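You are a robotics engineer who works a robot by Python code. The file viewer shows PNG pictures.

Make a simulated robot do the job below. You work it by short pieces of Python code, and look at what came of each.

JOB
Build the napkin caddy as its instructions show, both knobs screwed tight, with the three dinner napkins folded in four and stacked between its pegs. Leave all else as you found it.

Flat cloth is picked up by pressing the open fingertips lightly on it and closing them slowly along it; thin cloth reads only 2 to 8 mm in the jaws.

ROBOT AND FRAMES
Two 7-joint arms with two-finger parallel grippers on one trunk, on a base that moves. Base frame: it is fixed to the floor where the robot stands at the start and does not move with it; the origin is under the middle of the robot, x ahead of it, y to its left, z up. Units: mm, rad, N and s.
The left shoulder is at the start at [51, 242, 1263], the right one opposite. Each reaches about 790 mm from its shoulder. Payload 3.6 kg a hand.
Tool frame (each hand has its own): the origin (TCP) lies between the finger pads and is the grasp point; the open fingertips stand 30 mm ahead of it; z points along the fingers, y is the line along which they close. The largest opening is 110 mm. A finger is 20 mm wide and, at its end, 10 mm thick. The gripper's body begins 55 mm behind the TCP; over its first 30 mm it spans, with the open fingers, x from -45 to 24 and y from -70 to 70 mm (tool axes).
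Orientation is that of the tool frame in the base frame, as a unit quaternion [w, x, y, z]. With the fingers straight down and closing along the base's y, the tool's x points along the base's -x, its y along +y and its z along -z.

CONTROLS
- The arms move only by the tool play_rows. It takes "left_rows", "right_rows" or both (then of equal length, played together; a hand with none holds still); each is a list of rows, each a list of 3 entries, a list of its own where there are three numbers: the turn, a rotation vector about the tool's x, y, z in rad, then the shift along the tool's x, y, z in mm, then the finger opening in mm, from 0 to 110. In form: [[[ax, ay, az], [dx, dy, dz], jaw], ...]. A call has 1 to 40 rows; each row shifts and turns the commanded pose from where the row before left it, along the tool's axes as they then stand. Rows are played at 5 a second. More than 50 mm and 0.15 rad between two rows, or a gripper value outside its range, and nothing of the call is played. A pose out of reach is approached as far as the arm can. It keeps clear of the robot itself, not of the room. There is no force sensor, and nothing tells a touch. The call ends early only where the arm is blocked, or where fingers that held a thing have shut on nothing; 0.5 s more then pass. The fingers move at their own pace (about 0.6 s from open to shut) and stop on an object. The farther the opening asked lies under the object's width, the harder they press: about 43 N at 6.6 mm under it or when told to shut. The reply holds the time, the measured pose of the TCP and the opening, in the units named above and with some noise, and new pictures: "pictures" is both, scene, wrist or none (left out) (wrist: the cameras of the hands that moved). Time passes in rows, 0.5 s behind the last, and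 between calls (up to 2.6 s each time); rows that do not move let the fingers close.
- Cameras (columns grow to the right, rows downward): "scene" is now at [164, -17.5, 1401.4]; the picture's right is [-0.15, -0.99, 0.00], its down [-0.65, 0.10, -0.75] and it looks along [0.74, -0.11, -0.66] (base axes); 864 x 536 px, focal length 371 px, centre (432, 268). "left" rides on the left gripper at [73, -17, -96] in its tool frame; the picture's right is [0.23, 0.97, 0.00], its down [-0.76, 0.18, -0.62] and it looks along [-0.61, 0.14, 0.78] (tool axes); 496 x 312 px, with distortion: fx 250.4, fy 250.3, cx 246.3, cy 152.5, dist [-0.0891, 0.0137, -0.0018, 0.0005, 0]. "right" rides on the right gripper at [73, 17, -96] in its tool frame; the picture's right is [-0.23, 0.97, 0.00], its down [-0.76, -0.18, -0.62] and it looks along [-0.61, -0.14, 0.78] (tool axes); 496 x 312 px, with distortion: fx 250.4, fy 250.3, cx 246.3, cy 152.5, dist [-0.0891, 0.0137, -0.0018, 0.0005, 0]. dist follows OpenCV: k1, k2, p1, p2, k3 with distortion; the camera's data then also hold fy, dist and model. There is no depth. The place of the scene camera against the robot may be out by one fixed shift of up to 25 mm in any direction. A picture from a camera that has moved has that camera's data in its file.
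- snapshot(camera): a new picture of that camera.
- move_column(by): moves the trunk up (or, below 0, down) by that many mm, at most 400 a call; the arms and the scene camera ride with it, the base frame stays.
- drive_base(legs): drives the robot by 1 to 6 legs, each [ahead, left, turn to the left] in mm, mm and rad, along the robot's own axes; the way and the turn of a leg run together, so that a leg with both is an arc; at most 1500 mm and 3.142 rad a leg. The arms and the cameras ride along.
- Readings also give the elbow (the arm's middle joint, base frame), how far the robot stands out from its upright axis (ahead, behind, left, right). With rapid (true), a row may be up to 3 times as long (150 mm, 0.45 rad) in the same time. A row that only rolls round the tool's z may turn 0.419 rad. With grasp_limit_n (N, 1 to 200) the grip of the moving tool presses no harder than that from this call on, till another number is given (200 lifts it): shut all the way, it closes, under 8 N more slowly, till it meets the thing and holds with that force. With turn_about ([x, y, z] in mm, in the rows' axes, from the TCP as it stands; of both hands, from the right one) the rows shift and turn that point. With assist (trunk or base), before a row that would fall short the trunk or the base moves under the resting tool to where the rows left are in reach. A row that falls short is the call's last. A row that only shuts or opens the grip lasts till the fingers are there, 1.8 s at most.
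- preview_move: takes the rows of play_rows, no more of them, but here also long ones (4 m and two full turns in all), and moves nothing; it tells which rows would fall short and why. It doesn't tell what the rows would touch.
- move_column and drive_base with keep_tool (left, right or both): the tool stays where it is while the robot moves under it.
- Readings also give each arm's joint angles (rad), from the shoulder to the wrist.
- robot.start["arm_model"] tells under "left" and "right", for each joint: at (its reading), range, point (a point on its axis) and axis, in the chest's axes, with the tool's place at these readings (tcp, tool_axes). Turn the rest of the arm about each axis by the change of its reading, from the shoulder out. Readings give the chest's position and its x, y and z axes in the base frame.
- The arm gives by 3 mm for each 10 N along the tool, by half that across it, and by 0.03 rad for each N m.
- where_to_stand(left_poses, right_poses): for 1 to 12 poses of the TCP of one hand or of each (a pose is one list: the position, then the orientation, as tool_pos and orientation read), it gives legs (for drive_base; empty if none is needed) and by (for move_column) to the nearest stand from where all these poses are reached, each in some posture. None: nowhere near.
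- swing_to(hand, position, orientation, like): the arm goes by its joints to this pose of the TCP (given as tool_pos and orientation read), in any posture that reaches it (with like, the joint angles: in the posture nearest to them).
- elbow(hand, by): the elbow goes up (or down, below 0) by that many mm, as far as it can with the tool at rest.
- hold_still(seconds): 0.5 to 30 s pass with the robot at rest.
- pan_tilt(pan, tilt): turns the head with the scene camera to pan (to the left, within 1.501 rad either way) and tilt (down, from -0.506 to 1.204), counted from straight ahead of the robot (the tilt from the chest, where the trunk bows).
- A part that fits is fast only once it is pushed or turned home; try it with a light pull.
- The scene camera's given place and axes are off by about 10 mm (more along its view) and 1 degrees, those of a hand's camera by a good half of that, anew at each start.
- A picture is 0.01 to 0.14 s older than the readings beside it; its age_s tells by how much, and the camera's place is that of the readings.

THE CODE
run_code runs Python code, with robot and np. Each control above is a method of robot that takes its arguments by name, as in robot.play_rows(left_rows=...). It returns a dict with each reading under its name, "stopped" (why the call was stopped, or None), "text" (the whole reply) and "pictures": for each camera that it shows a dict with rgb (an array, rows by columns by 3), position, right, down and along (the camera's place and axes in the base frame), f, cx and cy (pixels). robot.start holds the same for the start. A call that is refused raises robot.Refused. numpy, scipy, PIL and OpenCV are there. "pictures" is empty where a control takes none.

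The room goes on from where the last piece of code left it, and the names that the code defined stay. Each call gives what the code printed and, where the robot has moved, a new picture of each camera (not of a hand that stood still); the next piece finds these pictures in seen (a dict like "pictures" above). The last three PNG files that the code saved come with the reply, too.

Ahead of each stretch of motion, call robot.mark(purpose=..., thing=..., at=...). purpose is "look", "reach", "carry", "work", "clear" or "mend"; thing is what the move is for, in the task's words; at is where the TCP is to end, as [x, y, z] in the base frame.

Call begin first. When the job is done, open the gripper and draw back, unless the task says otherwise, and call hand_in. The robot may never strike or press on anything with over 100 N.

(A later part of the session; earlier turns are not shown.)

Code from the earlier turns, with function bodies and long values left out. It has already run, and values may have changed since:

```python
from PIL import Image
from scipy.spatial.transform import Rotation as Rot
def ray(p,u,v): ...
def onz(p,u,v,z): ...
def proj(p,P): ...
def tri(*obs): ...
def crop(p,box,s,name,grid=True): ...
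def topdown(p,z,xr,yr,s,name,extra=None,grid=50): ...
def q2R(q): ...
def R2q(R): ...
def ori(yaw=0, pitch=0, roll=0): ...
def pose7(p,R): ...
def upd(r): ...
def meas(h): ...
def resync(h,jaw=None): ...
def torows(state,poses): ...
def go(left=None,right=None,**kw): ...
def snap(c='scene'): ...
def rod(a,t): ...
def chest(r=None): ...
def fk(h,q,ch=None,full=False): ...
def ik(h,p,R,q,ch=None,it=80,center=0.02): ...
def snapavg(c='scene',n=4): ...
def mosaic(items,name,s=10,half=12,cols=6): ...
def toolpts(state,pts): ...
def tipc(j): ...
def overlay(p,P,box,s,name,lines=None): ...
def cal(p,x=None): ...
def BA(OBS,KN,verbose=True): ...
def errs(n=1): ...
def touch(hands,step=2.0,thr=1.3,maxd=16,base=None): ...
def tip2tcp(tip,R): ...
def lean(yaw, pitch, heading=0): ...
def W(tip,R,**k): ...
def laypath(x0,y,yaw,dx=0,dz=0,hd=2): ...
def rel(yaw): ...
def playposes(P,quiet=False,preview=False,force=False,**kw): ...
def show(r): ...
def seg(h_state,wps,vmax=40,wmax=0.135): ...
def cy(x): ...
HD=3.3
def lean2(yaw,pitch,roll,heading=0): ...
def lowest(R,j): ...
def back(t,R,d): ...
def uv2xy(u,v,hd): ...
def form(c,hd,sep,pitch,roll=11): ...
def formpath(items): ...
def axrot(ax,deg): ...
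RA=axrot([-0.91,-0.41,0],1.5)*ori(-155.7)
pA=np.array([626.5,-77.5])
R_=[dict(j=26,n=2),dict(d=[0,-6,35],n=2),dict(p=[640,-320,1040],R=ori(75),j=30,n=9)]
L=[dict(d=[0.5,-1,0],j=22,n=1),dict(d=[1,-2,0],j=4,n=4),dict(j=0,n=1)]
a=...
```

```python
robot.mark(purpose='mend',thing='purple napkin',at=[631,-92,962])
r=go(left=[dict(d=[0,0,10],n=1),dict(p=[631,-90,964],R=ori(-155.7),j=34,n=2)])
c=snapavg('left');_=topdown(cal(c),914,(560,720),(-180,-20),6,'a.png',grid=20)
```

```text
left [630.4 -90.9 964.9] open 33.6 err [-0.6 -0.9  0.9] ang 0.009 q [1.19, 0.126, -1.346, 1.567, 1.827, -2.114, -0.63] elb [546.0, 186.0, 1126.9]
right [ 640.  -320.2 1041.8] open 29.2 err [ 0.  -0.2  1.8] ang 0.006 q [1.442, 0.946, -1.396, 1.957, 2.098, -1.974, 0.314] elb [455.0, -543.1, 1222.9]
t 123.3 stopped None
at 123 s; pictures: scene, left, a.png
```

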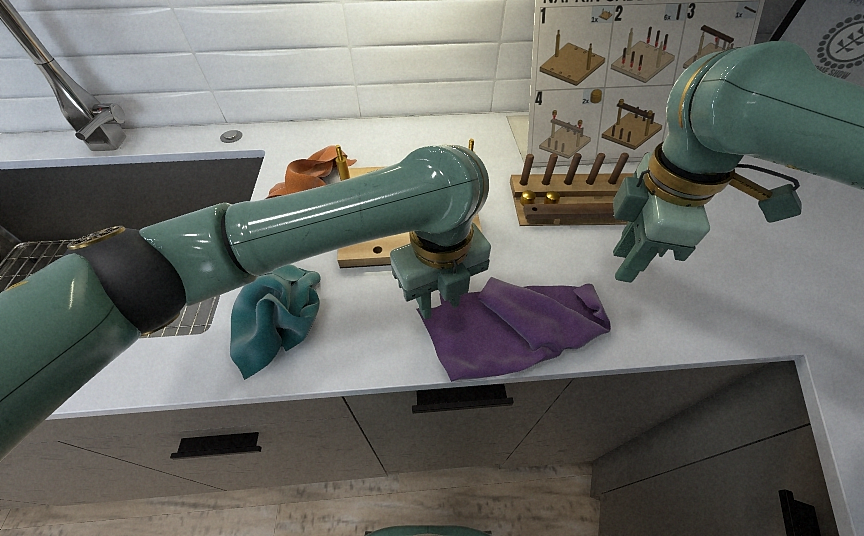

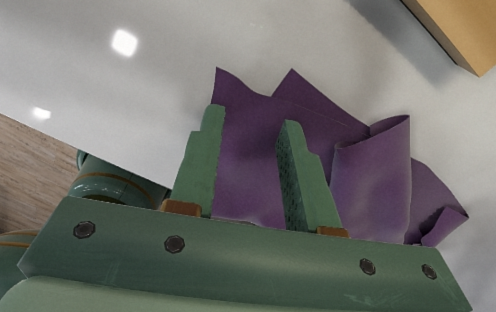

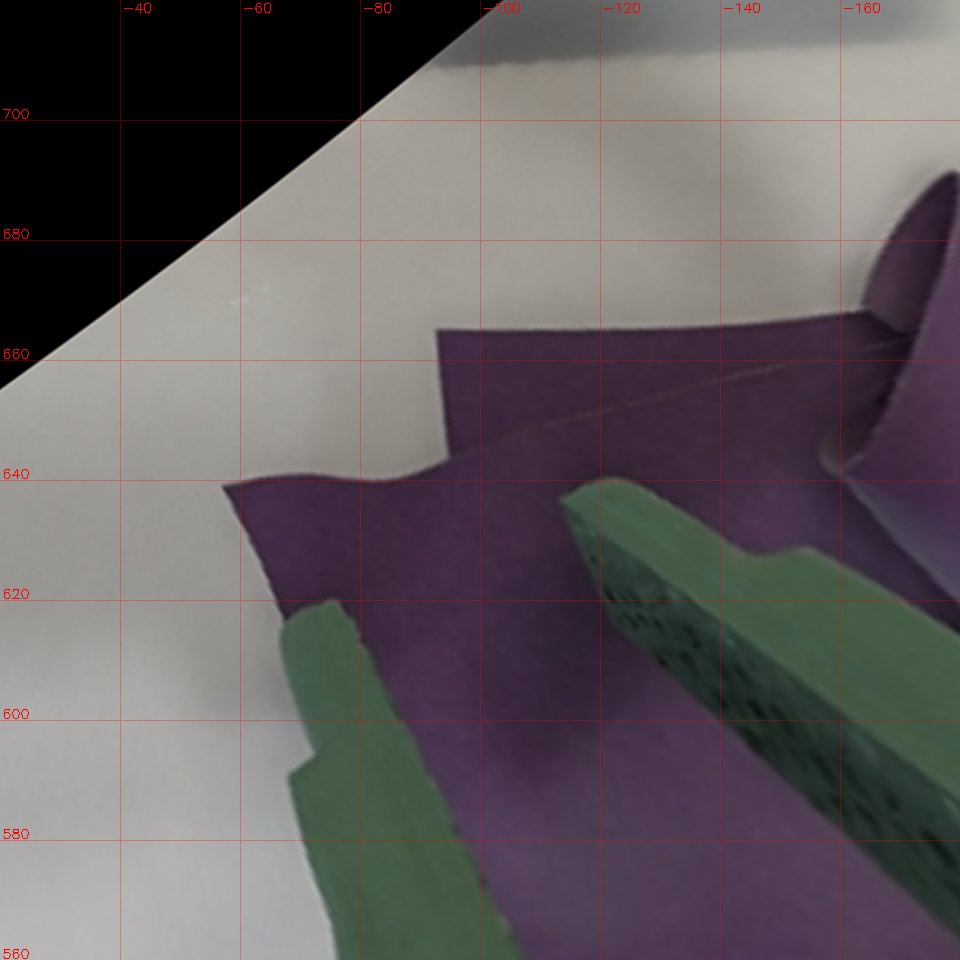

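```python
RA=axrot([-0.91,-0.41,0],0.5)*ori(-155.7)
pA=np.array([619,-66.5])+np.array([0.41,-0.91])*26; print(pA)
robot.mark(purpose='mend',thing='purple napkin',at=[*pA,944])
r=go(left=[W([*pA,925],RA,j=42,n=2),W([*pA,913.8],RA,n=2)])
r=go(left=[dict(j=6,n=6),dict(j=0,n=1)])
```

```text
[629.66 -90.16]
left [629.6 -91.7 946.6] open 41.4 err [ 0.  -1.8  2.8] ang 0.007 q [1.15, 0.12, -1.349, 1.543, 1.765, -2.08, -0.67] elb [541.0, 185.1, 1116.0]
right [ 640.1 -319.6 1041.7] open 29.2 err [0.1 0.4 1.7] ang 0.006 q [1.44, 0.944, -1.396, 1.953, 2.096, -1.972, 0.314] elb [455.0, -543.1, 1222.9]
t 124.4 stopped None
left [629.6 -91.4 946.5] open 1.8 err [ 0.  -1.5  2.7] ang 0.009 q [1.147, 0.127, -1.347, 1.557, 1.751, -2.073, -0.667] elb [540.1, 185.9, 1115.0]
right [ 640.1 -319.5 1041.6] open 29.2 err [0.1 0.5 1.6] ang 0.006 q [1.44, 0.944, -1.396, 1.953, 2.096, -1.972, 0.314] elb [455.0, -543.1, 1222.9]
t 127.4 stopped None
at 127 s; pictures: scene, left
```

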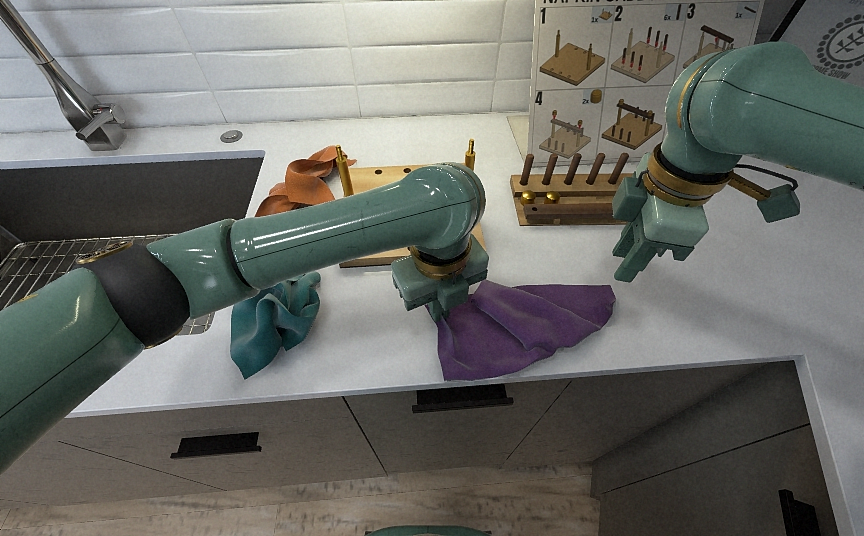

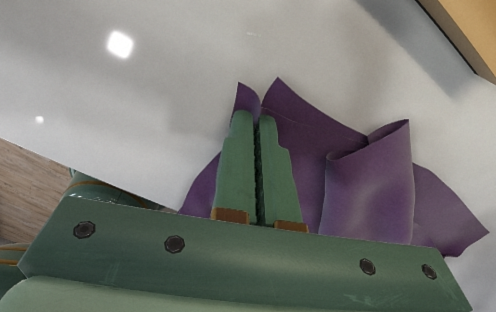

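```python
robot.mark(purpose='mend',thing='purple napkin',at=[545,-10,1030])
r=go(left=[dict(p=[624,-88,965],n=2),W([590,-70,990],ori(-135),n=3),W([545,-25,1000],lean2(-105,0,-20),n=5)],right=[dict(n=1),dict(p=[650,-220,1030],R=ori(150),j=42,n=9)])
a=snapavg();_=topdown(cal(a),914,(480,760),(-380,100),3,'a.png')
```

```text
left [ 544.8  -15.8 1028.9] open 1.8 err [-0.2 -1.1  0.7] ang 0.009 q [1.148, 0.597, -1.236, 2.243, 1.831, -1.81, 0.274] elb [510.0, 328.2, 1138.0]
right [ 649.6 -219.7 1031.5] open 42.1 err [-0.4  0.3  1.5] ang 0.005 q [1.323, 0.634, -1.279, 1.869, 2.086, -2.154, -0.71] elb [510.0, -469.9, 1183.1]
t 130.3 stopped None
at 130 s; pictures: scene, right, left, a.png
```

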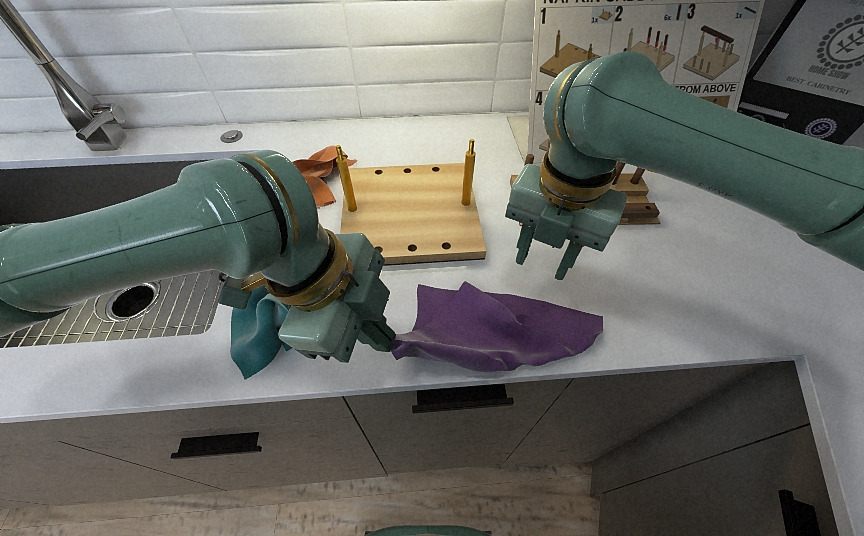

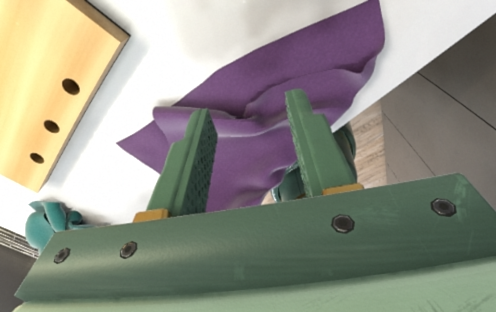

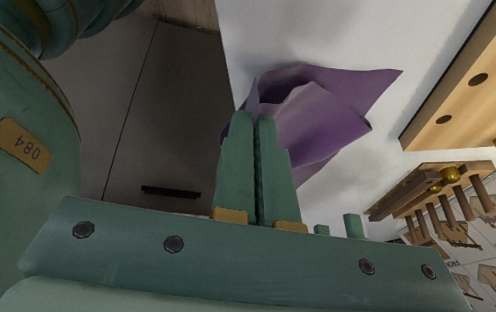

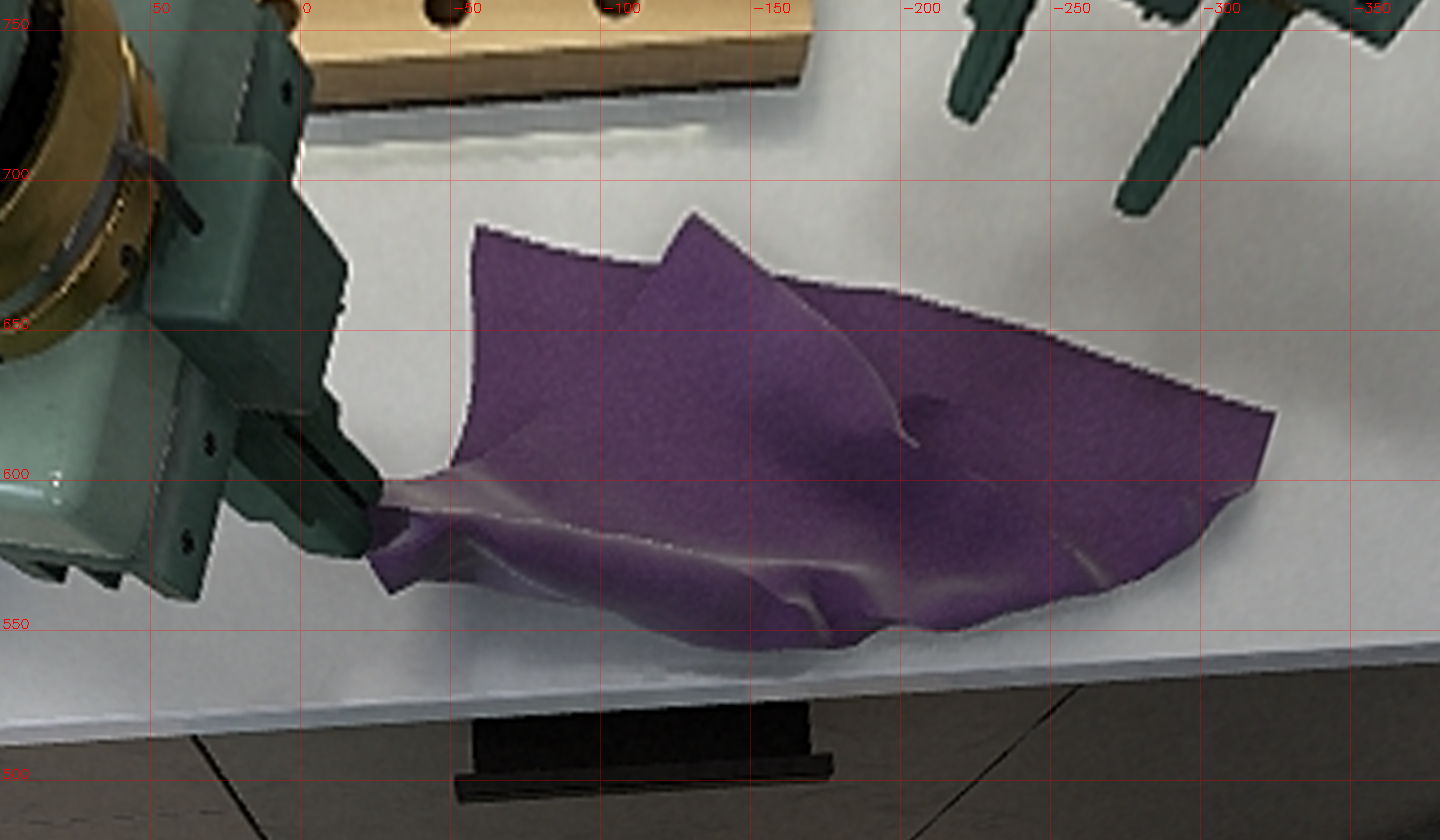

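```python
robot.mark(purpose='mend',thing='purple napkin',at=[664,-84,962])
r=go(left=[W([535,-35,1035],lean2(-105,0,-24),n=4)],right=[dict(p=[664,-110,1000],R=ori(178),n=5),dict(p=[664,-84,962],n=2)])
b=snapavg('right');_=topdown(cal(b),913,(580,740),(-160,0),6,'a.png',grid=20)
```

```text
left [ 534.8  -23.6 1063.2] open 1.8 err [-0.2 -0.8  0.8] ang 0.002 q [1.201, 0.604, -1.19, 2.302, 1.89, -1.775, 0.319] elb [515.1, 329.9, 1152.1]
right [664.7 -84.  963.2] open 42.1 err [0.7 0.  1.2] ang 0.006 q [1.171, 0.194, -1.271, 1.52, 1.812, -2.138, -1.169] elb [535.0, -341.0, 1123.9]
t 132.6 stopped None
at 133 s; pictures: scene, right, left, a.png
```

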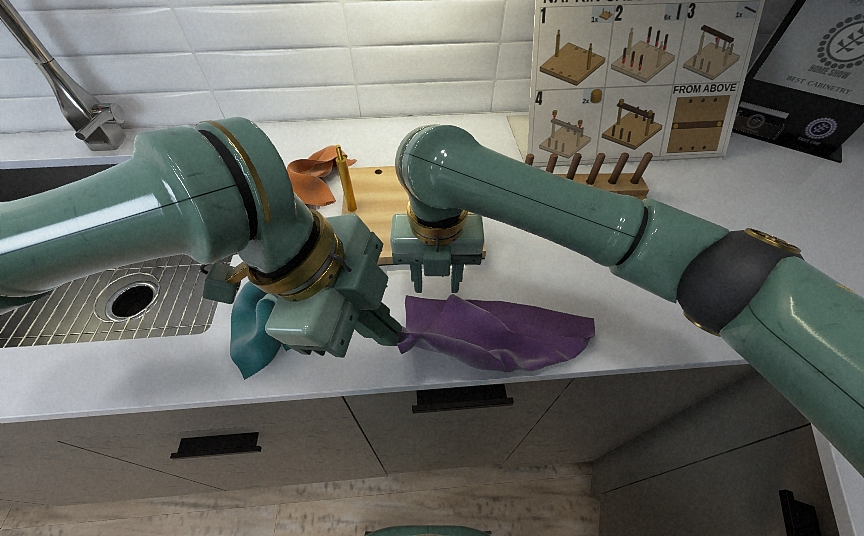

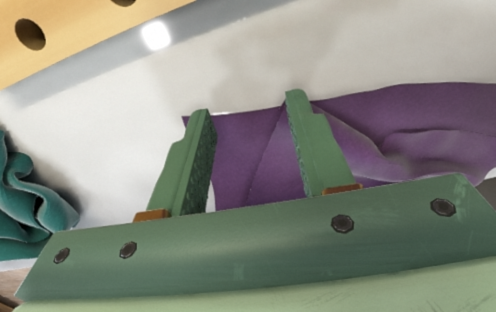

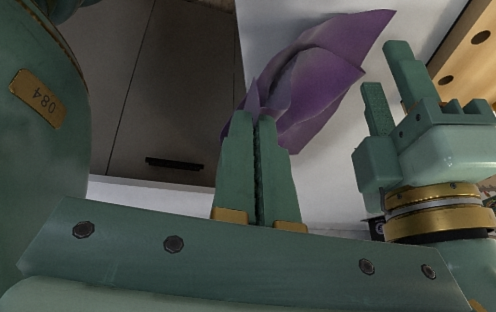

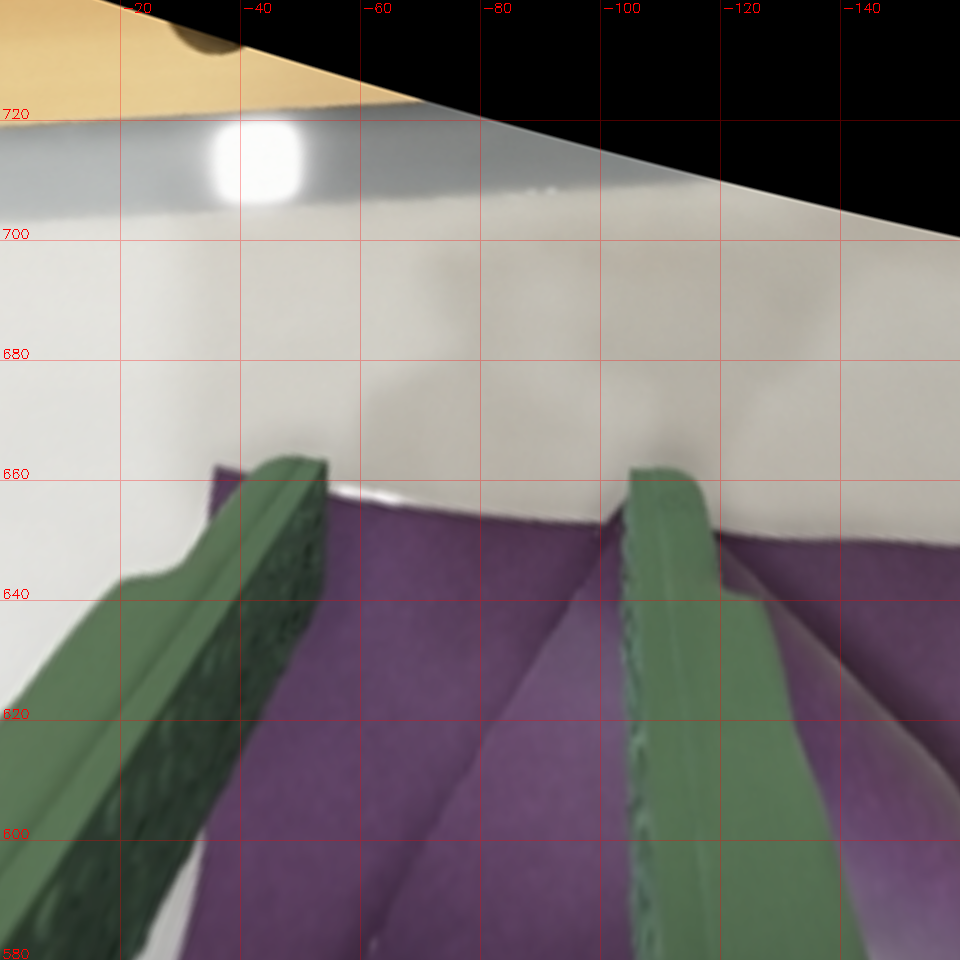

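```python
robot.mark(purpose='mend',thing='purple napkin',at=[641,-60,942])
r=go(left=[W([535,-35,1035],lean2(-92,0,-32),n=3)],right=[dict(p=[641,-60,958],R=ori(177),n=3)],quiet=True)
b=snapavg('right');_=topdown(cal(b),913,(580,740),(-160,0),6,'a.png',grid=20,extra=[(641,-39),(641,-81)])
```

```text
at 134 s; pictures: scene, right, left, a.png
```

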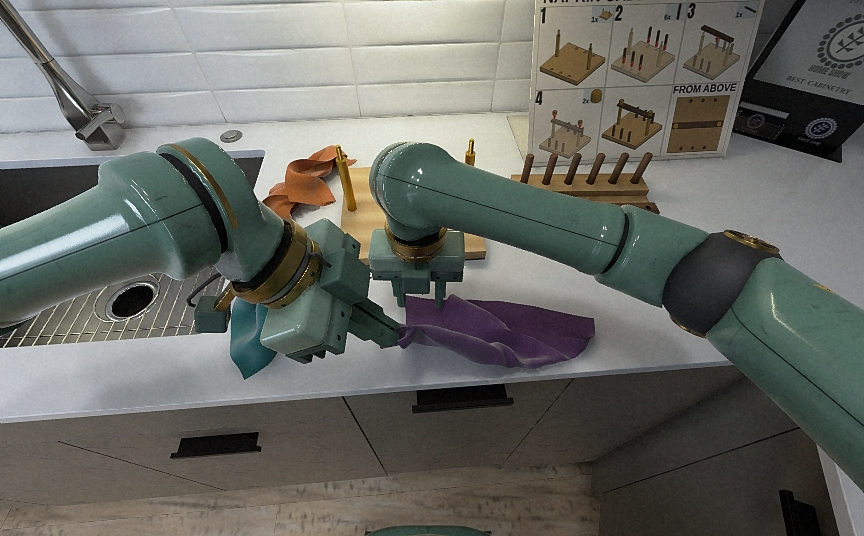

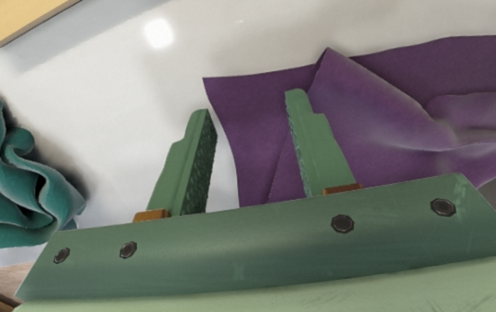

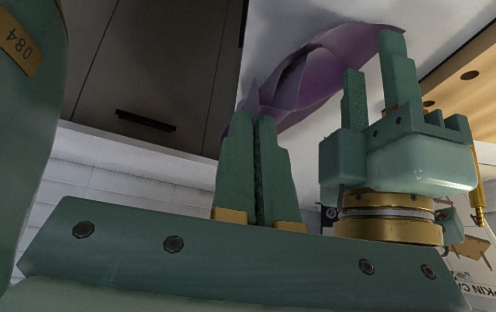

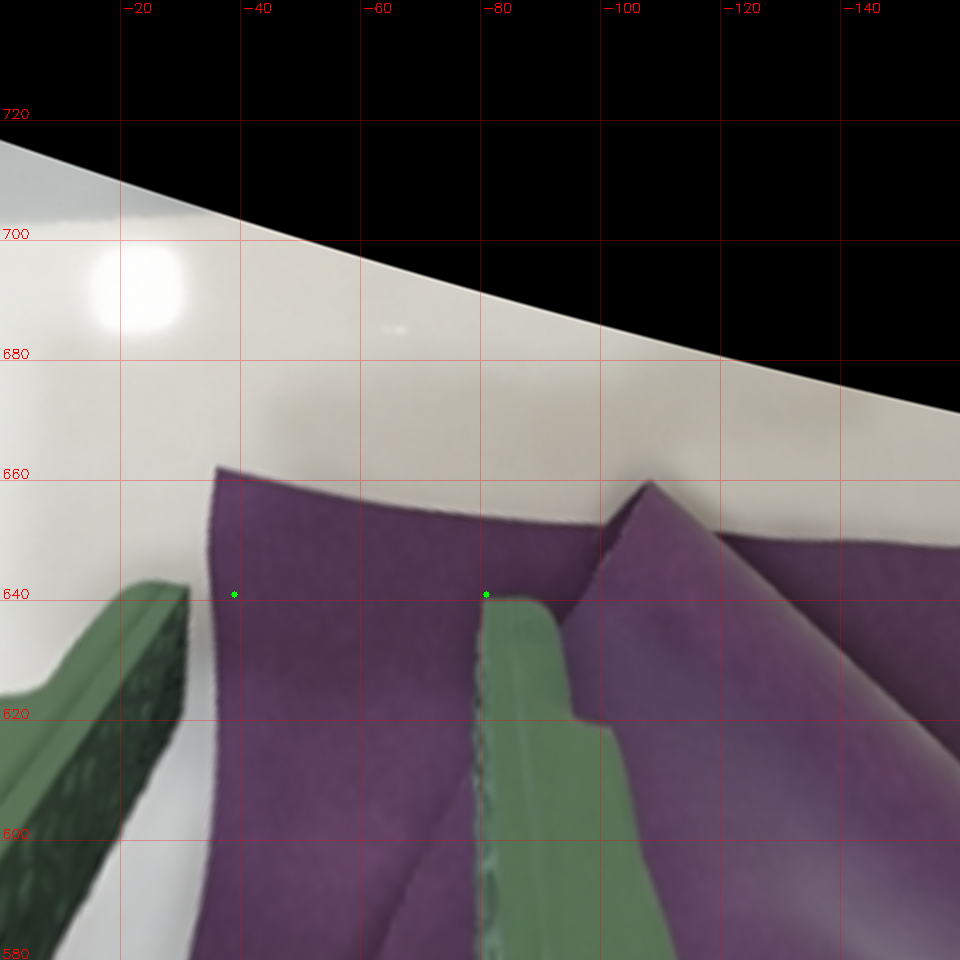

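```python
robot.mark(purpose='mend',thing='purple napkin',at=[641,-61,942])
r=go(right=[dict(p=[641,-61,948],R=ori(180),n=1),dict(p=[641,-61,941.8],n=2),dict(n=1),dict(j=6,n=6),dict(j=0,n=1)])
```

```text
left [ 535.1  -19.7 1061. ] open 1.8 err [ 0.1 -0.6  0.6] ang 0.008 q [1.086, 0.686, -1.112, 2.335, 1.801, -1.616, 0.387] elb [490.1, 352.9, 1133.0]
right [641.7 -60.7 945. ] open 1.8 err [0.7 0.3 3.2] ang 0.006 q [1.136, 0.147, -1.314, 1.532, 1.766, -2.114, -1.152] elb [531.1, -325.9, 1112.2]
t 137.7 stopped None
at 138 s; pictures: scene, right
```

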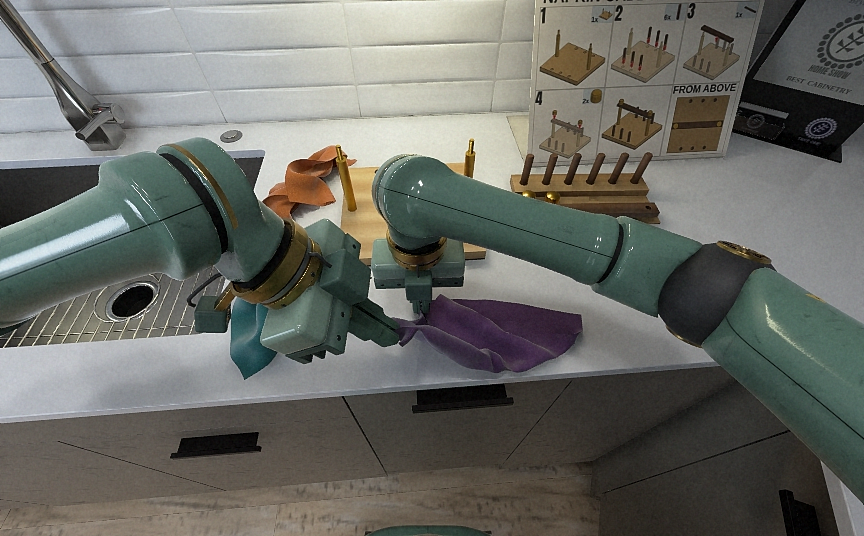

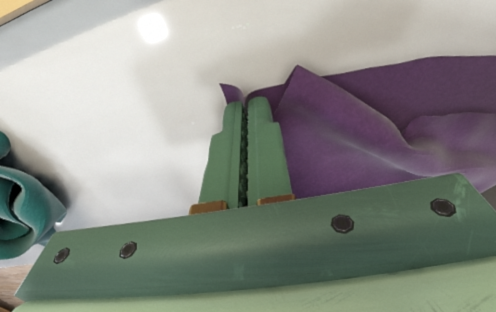

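```python
robot.mark(purpose='mend',thing='purple napkin',at=[570,-212,1200])
L=[W([540,-20,1060],lean2(-92,0,-26),n=3),W([550,5,1120],lean2(-90,0,-12),n=4),W([560,14,1170],lean2(-90,0,0,HD),n=5)]
R_=[W([641,-66,950],ori(178),n=2),W([635,-110,1040],ori(160),n=3),W([605,-180,1120],ori(122),n=4),W([573,-212,1169],lean2(90,0,0,HD),n=4)]
r=go(left=L,right=R_)
```

```text
left [ 559.8   12.5 1200.9] open 1.8 err [-0.2 -1.5  0.9] ang 0.004 q [1.927, 0.496, -1.419, 2.046, 2.632, -2.103, 0.813] elb [542.0, 298.0, 1342.9]
right [ 572.1 -211.6 1200.1] open 1.8 err [-0.9  0.4  1.1] ang 0.003 q [2.035, 0.703, -1.559, 2.087, 2.625, -2.028, 0.431] elb [492.1, -487.0, 1357.0]
t 141.7 stopped None
at 142 s; pictures: scene, right, left
```

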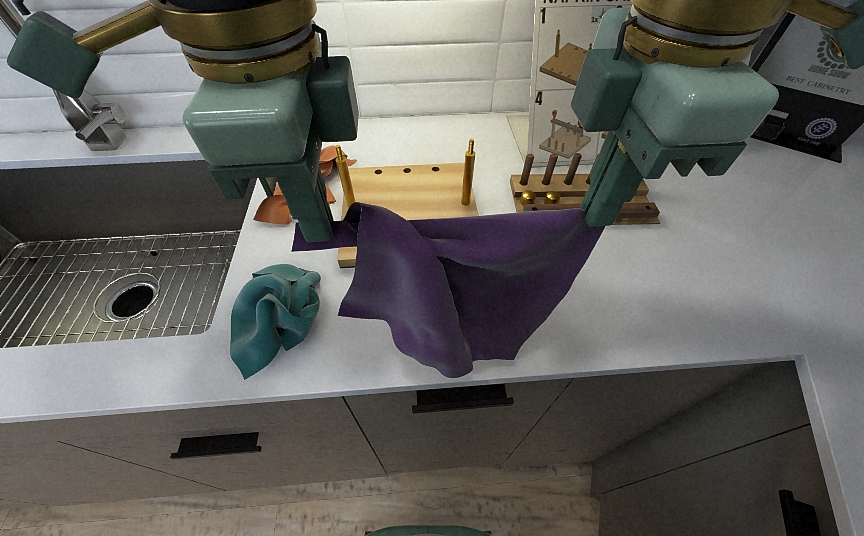

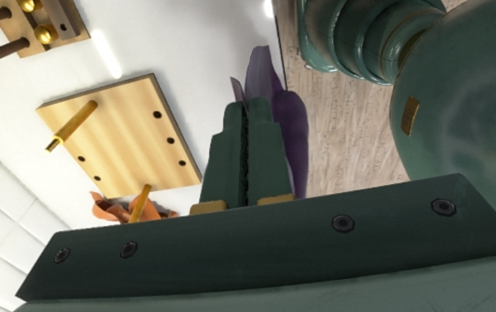

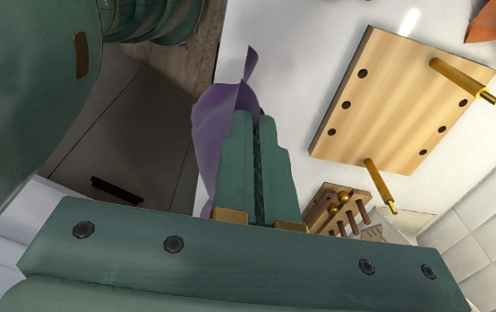

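```python
a=snapavg();c=snapavg('left');b=snapavg('right')
crop(a,(280,180,620,390),4.5,'a.png');crop(c,(170,30,330,200),6,'b.png')
g=a['rgb'][180:390,280:620].astype(float);g=np.clip((g/255)**0.55*255*1.3,0,255).astype(np.uint8);Image.fromarray(g).resize((1530,945),Image.BICUBIC).save('c.png')
```

```text
at 143 s; pictures: a.png, b.png, c.png
```

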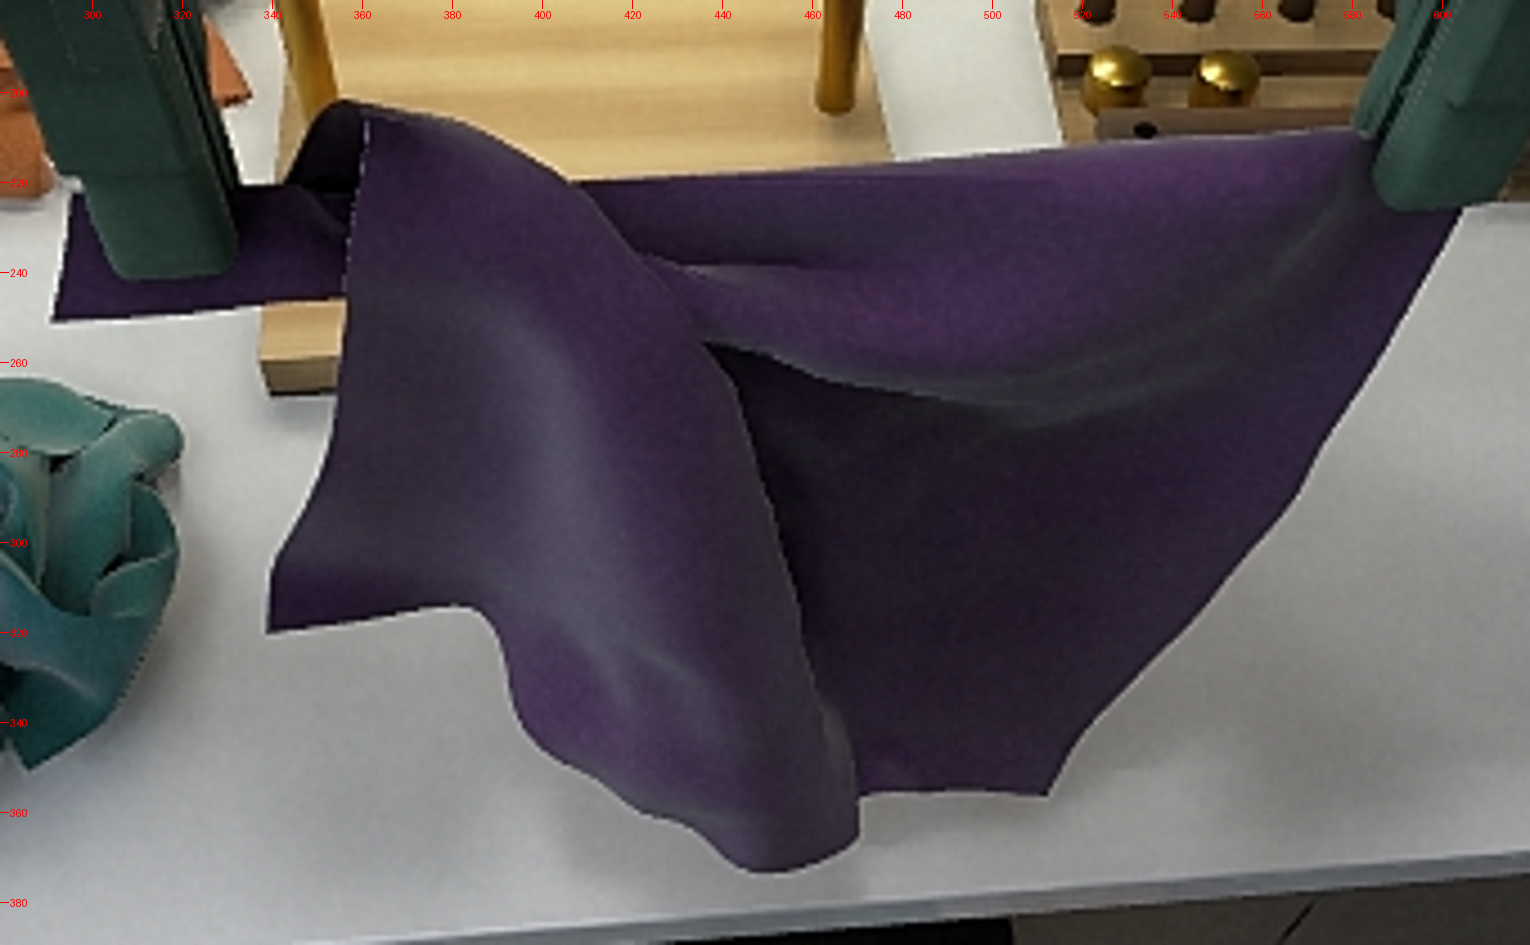

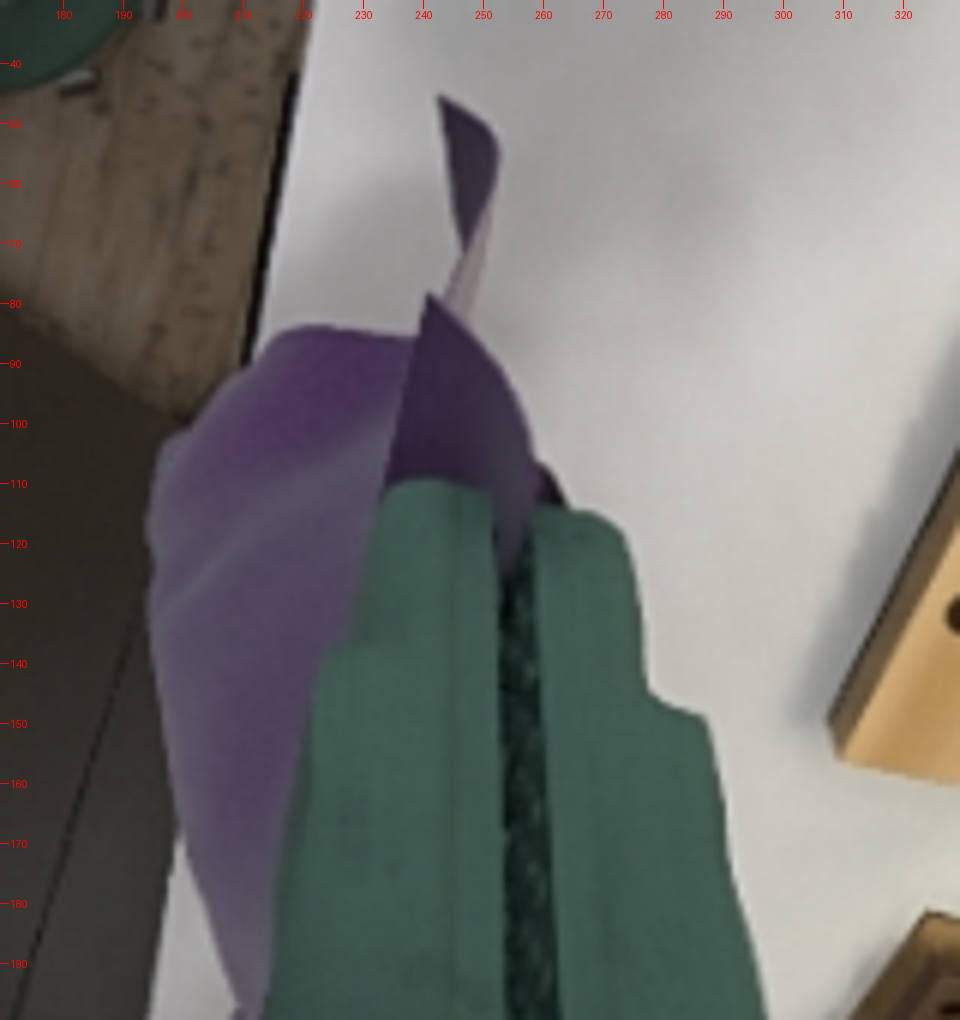

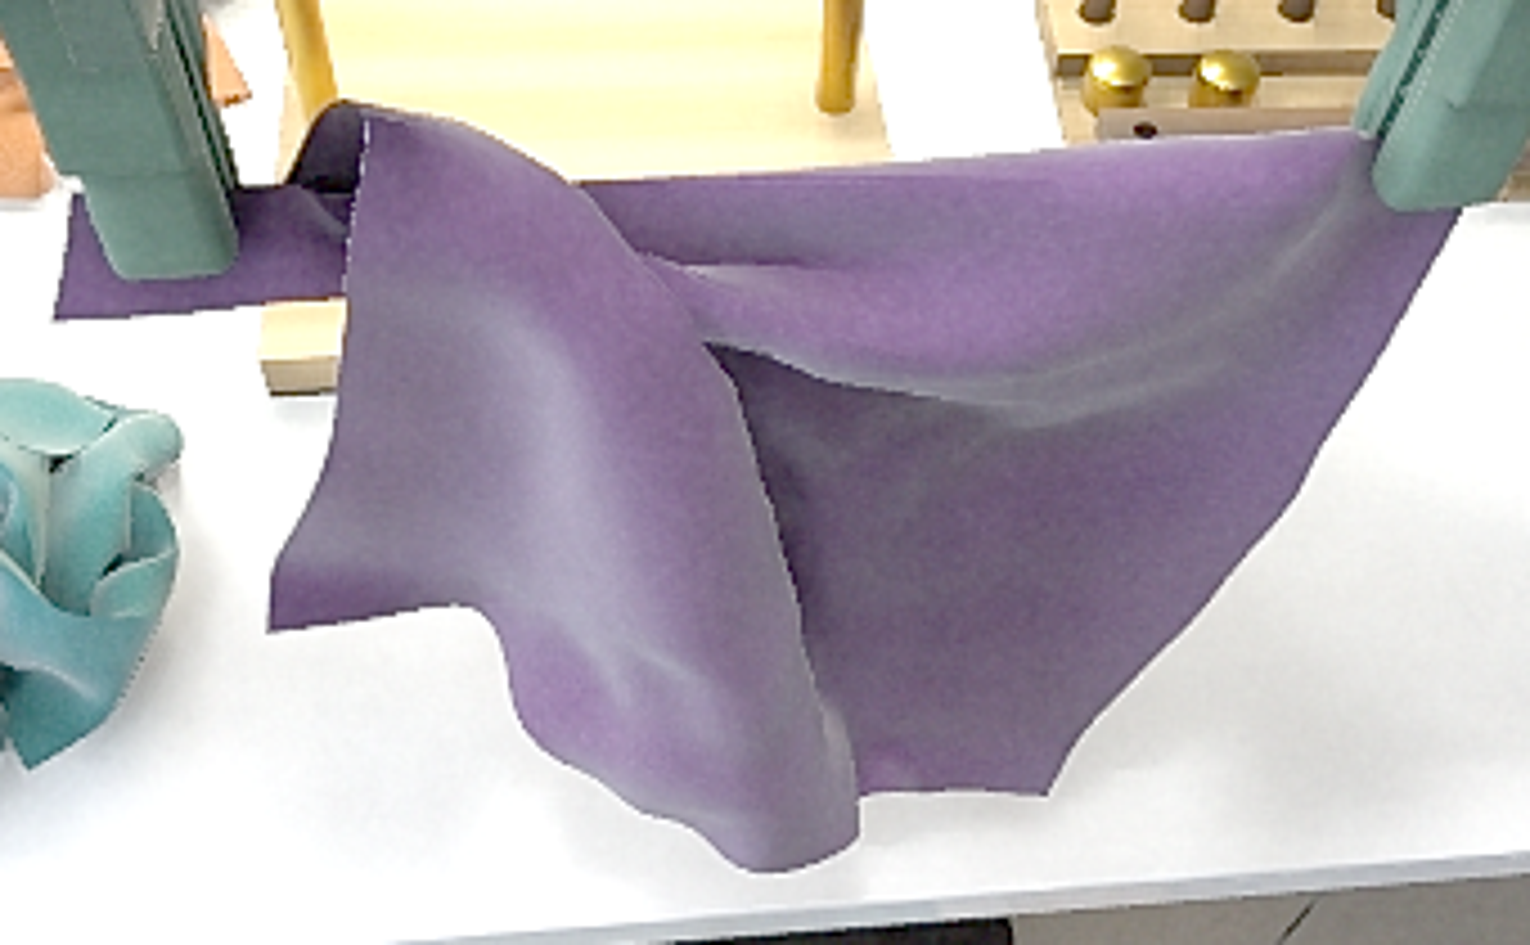

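```python
robot.mark(purpose='mend',thing='purple napkin',at=[575,60,1090])
L=[W([575,-30,1070],lean2(-90,0,-55,HD),n=8),dict(j=50,n=2),W([572,45,1075],lean2(-90,0,-60,HD),j=60,n=3)]
R_=[W([590,-135,1255],lean2(90,10,15,HD),n=8)]
r=go(left=L,right=R_)
r=upd(robot.hold_still(seconds=1.0))
```

```text
left [ 570.5   70.  1090.6] open 59.8 err [-0.  -0.9  0.6] ang 0.002 q [0.545, 1.033, -0.548, 2.253, 2.126, -1.161, -0.403] elb [366.0, 438.0, 1119.0]
right [ 584.4 -142.4 1284.8] open 1.8 err [-1.   0.6  1.3] ang 0.004 q [2.065, 0.611, -1.34, 1.988, 2.55, -1.878, 0.403] elb [501.0, -464.1, 1376.1]
t 147.2 stopped None
at 149 s; pictures: scene, right, left
```

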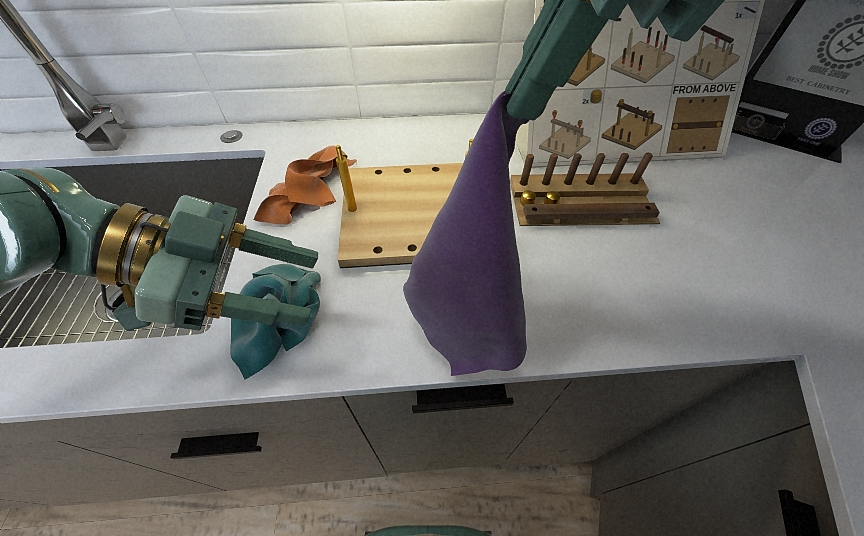

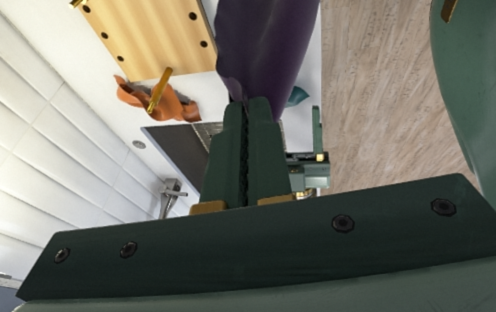

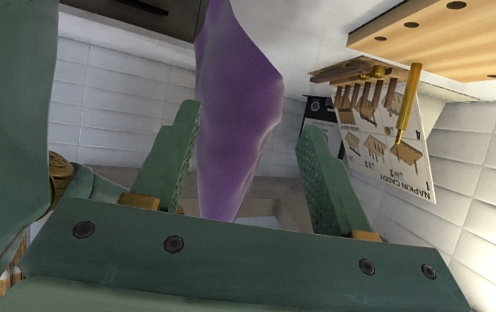

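```python
def bright(p,g=0.6,k=1.2):
    q=dict(p); q['rgb']=np.clip((p['rgb']/255.)**g*255*k,0,255).astype(np.uint8); return q
a=snapavg();c=snapavg('left');b=snapavg('right')
crop(bright(a),(380,80,560,390),3.5,'a.png');crop(bright(c),(160,0,330,230),4.5,'b.png');crop(bright(b),(190,0,350,130),6,'c.png')
```

```text
at 155 s; pictures: a.png, b.png, c.png
```

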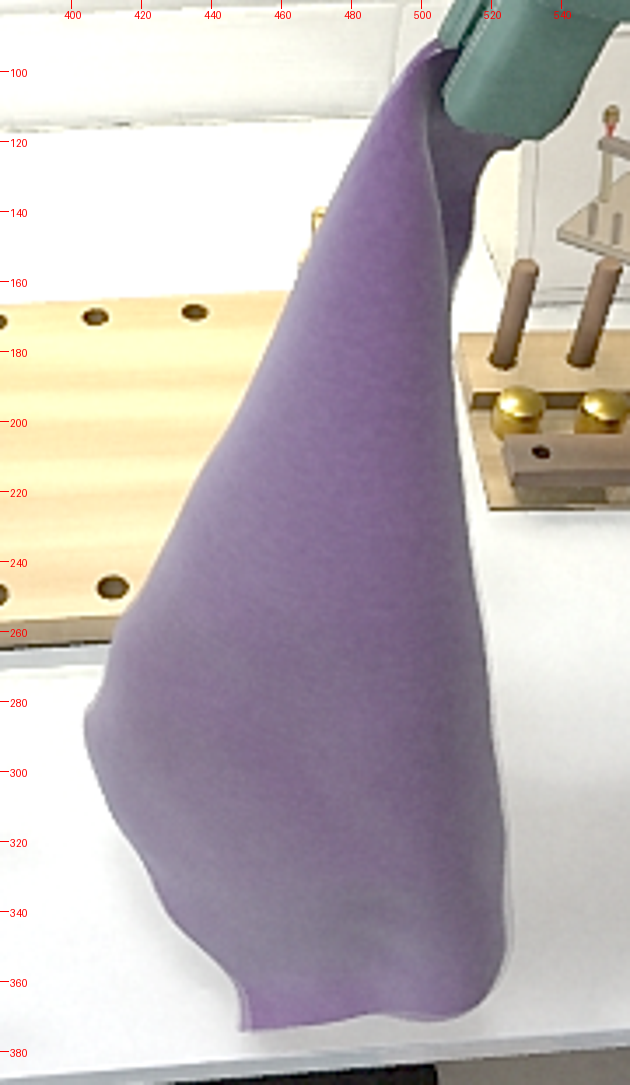

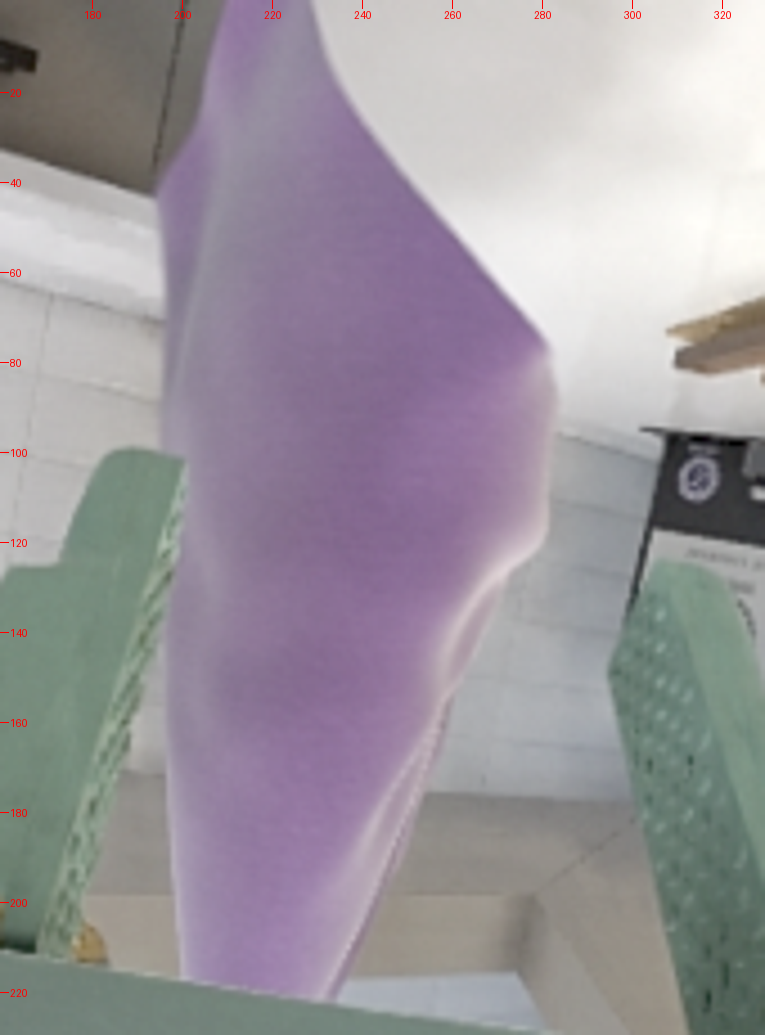

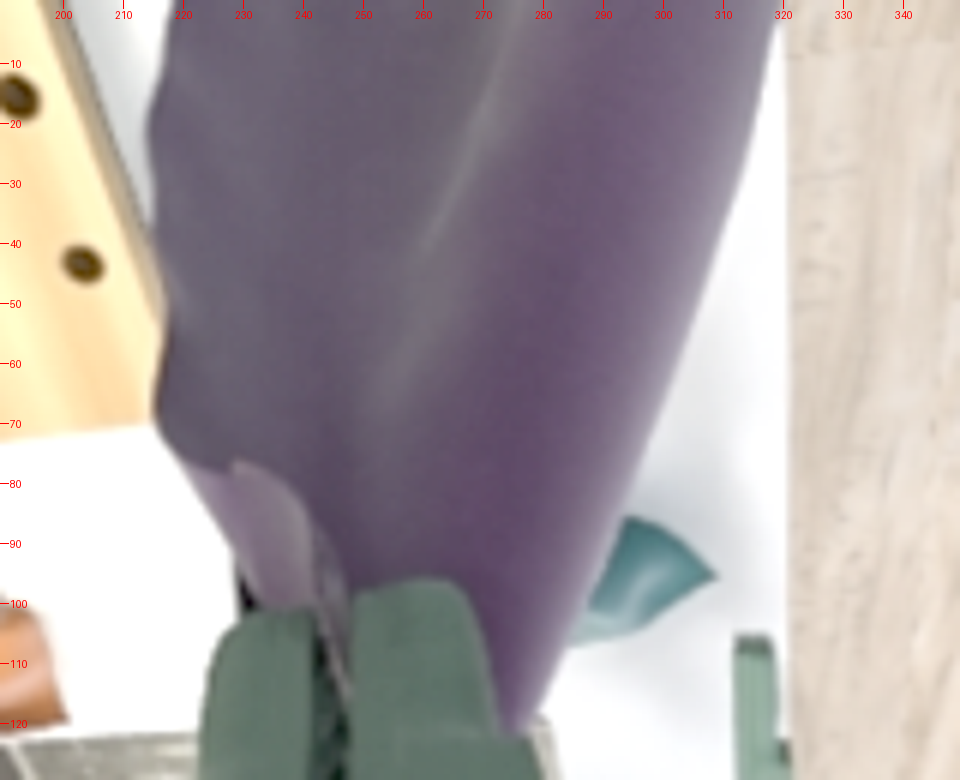

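```python
robot.mark(purpose='mend',thing='purple napkin',at=[610,-120,1285])
R_=[W([600,-128,1255],ori(165),w=0.148),W([610,-120,1255],ori(240),w=0.148)]
r=go(right=R_)
r=upd(robot.hold_still(seconds=1.0))
a=snapavg(n=2);c=snapavg('left',2)
crop(bright(a),(380,60,600,390),3.2,'a.png');crop(bright(c),(140,0,350,230),4.5,'b.png')
```

```text
left [ 570.4   70.1 1090.7] open 59.8 err [-0.1 -0.8  0.7] ang 0.002 q [0.546, 1.035, -0.546, 2.253, 2.126, -1.161, -0.401] elb [367.1, 438.0, 1118.9]
right [ 608.8 -118.5 1286. ] open 1.8 err [-1.2  1.5  1. ] ang 0.005 q [2.056, 0.33, -1.375, 1.642, 2.862, -2.356, -1.915] elb [534.0, -382.0, 1385.9]
t 159.6 stopped None
at 162 s; pictures: scene, right, a.png, b.png
```

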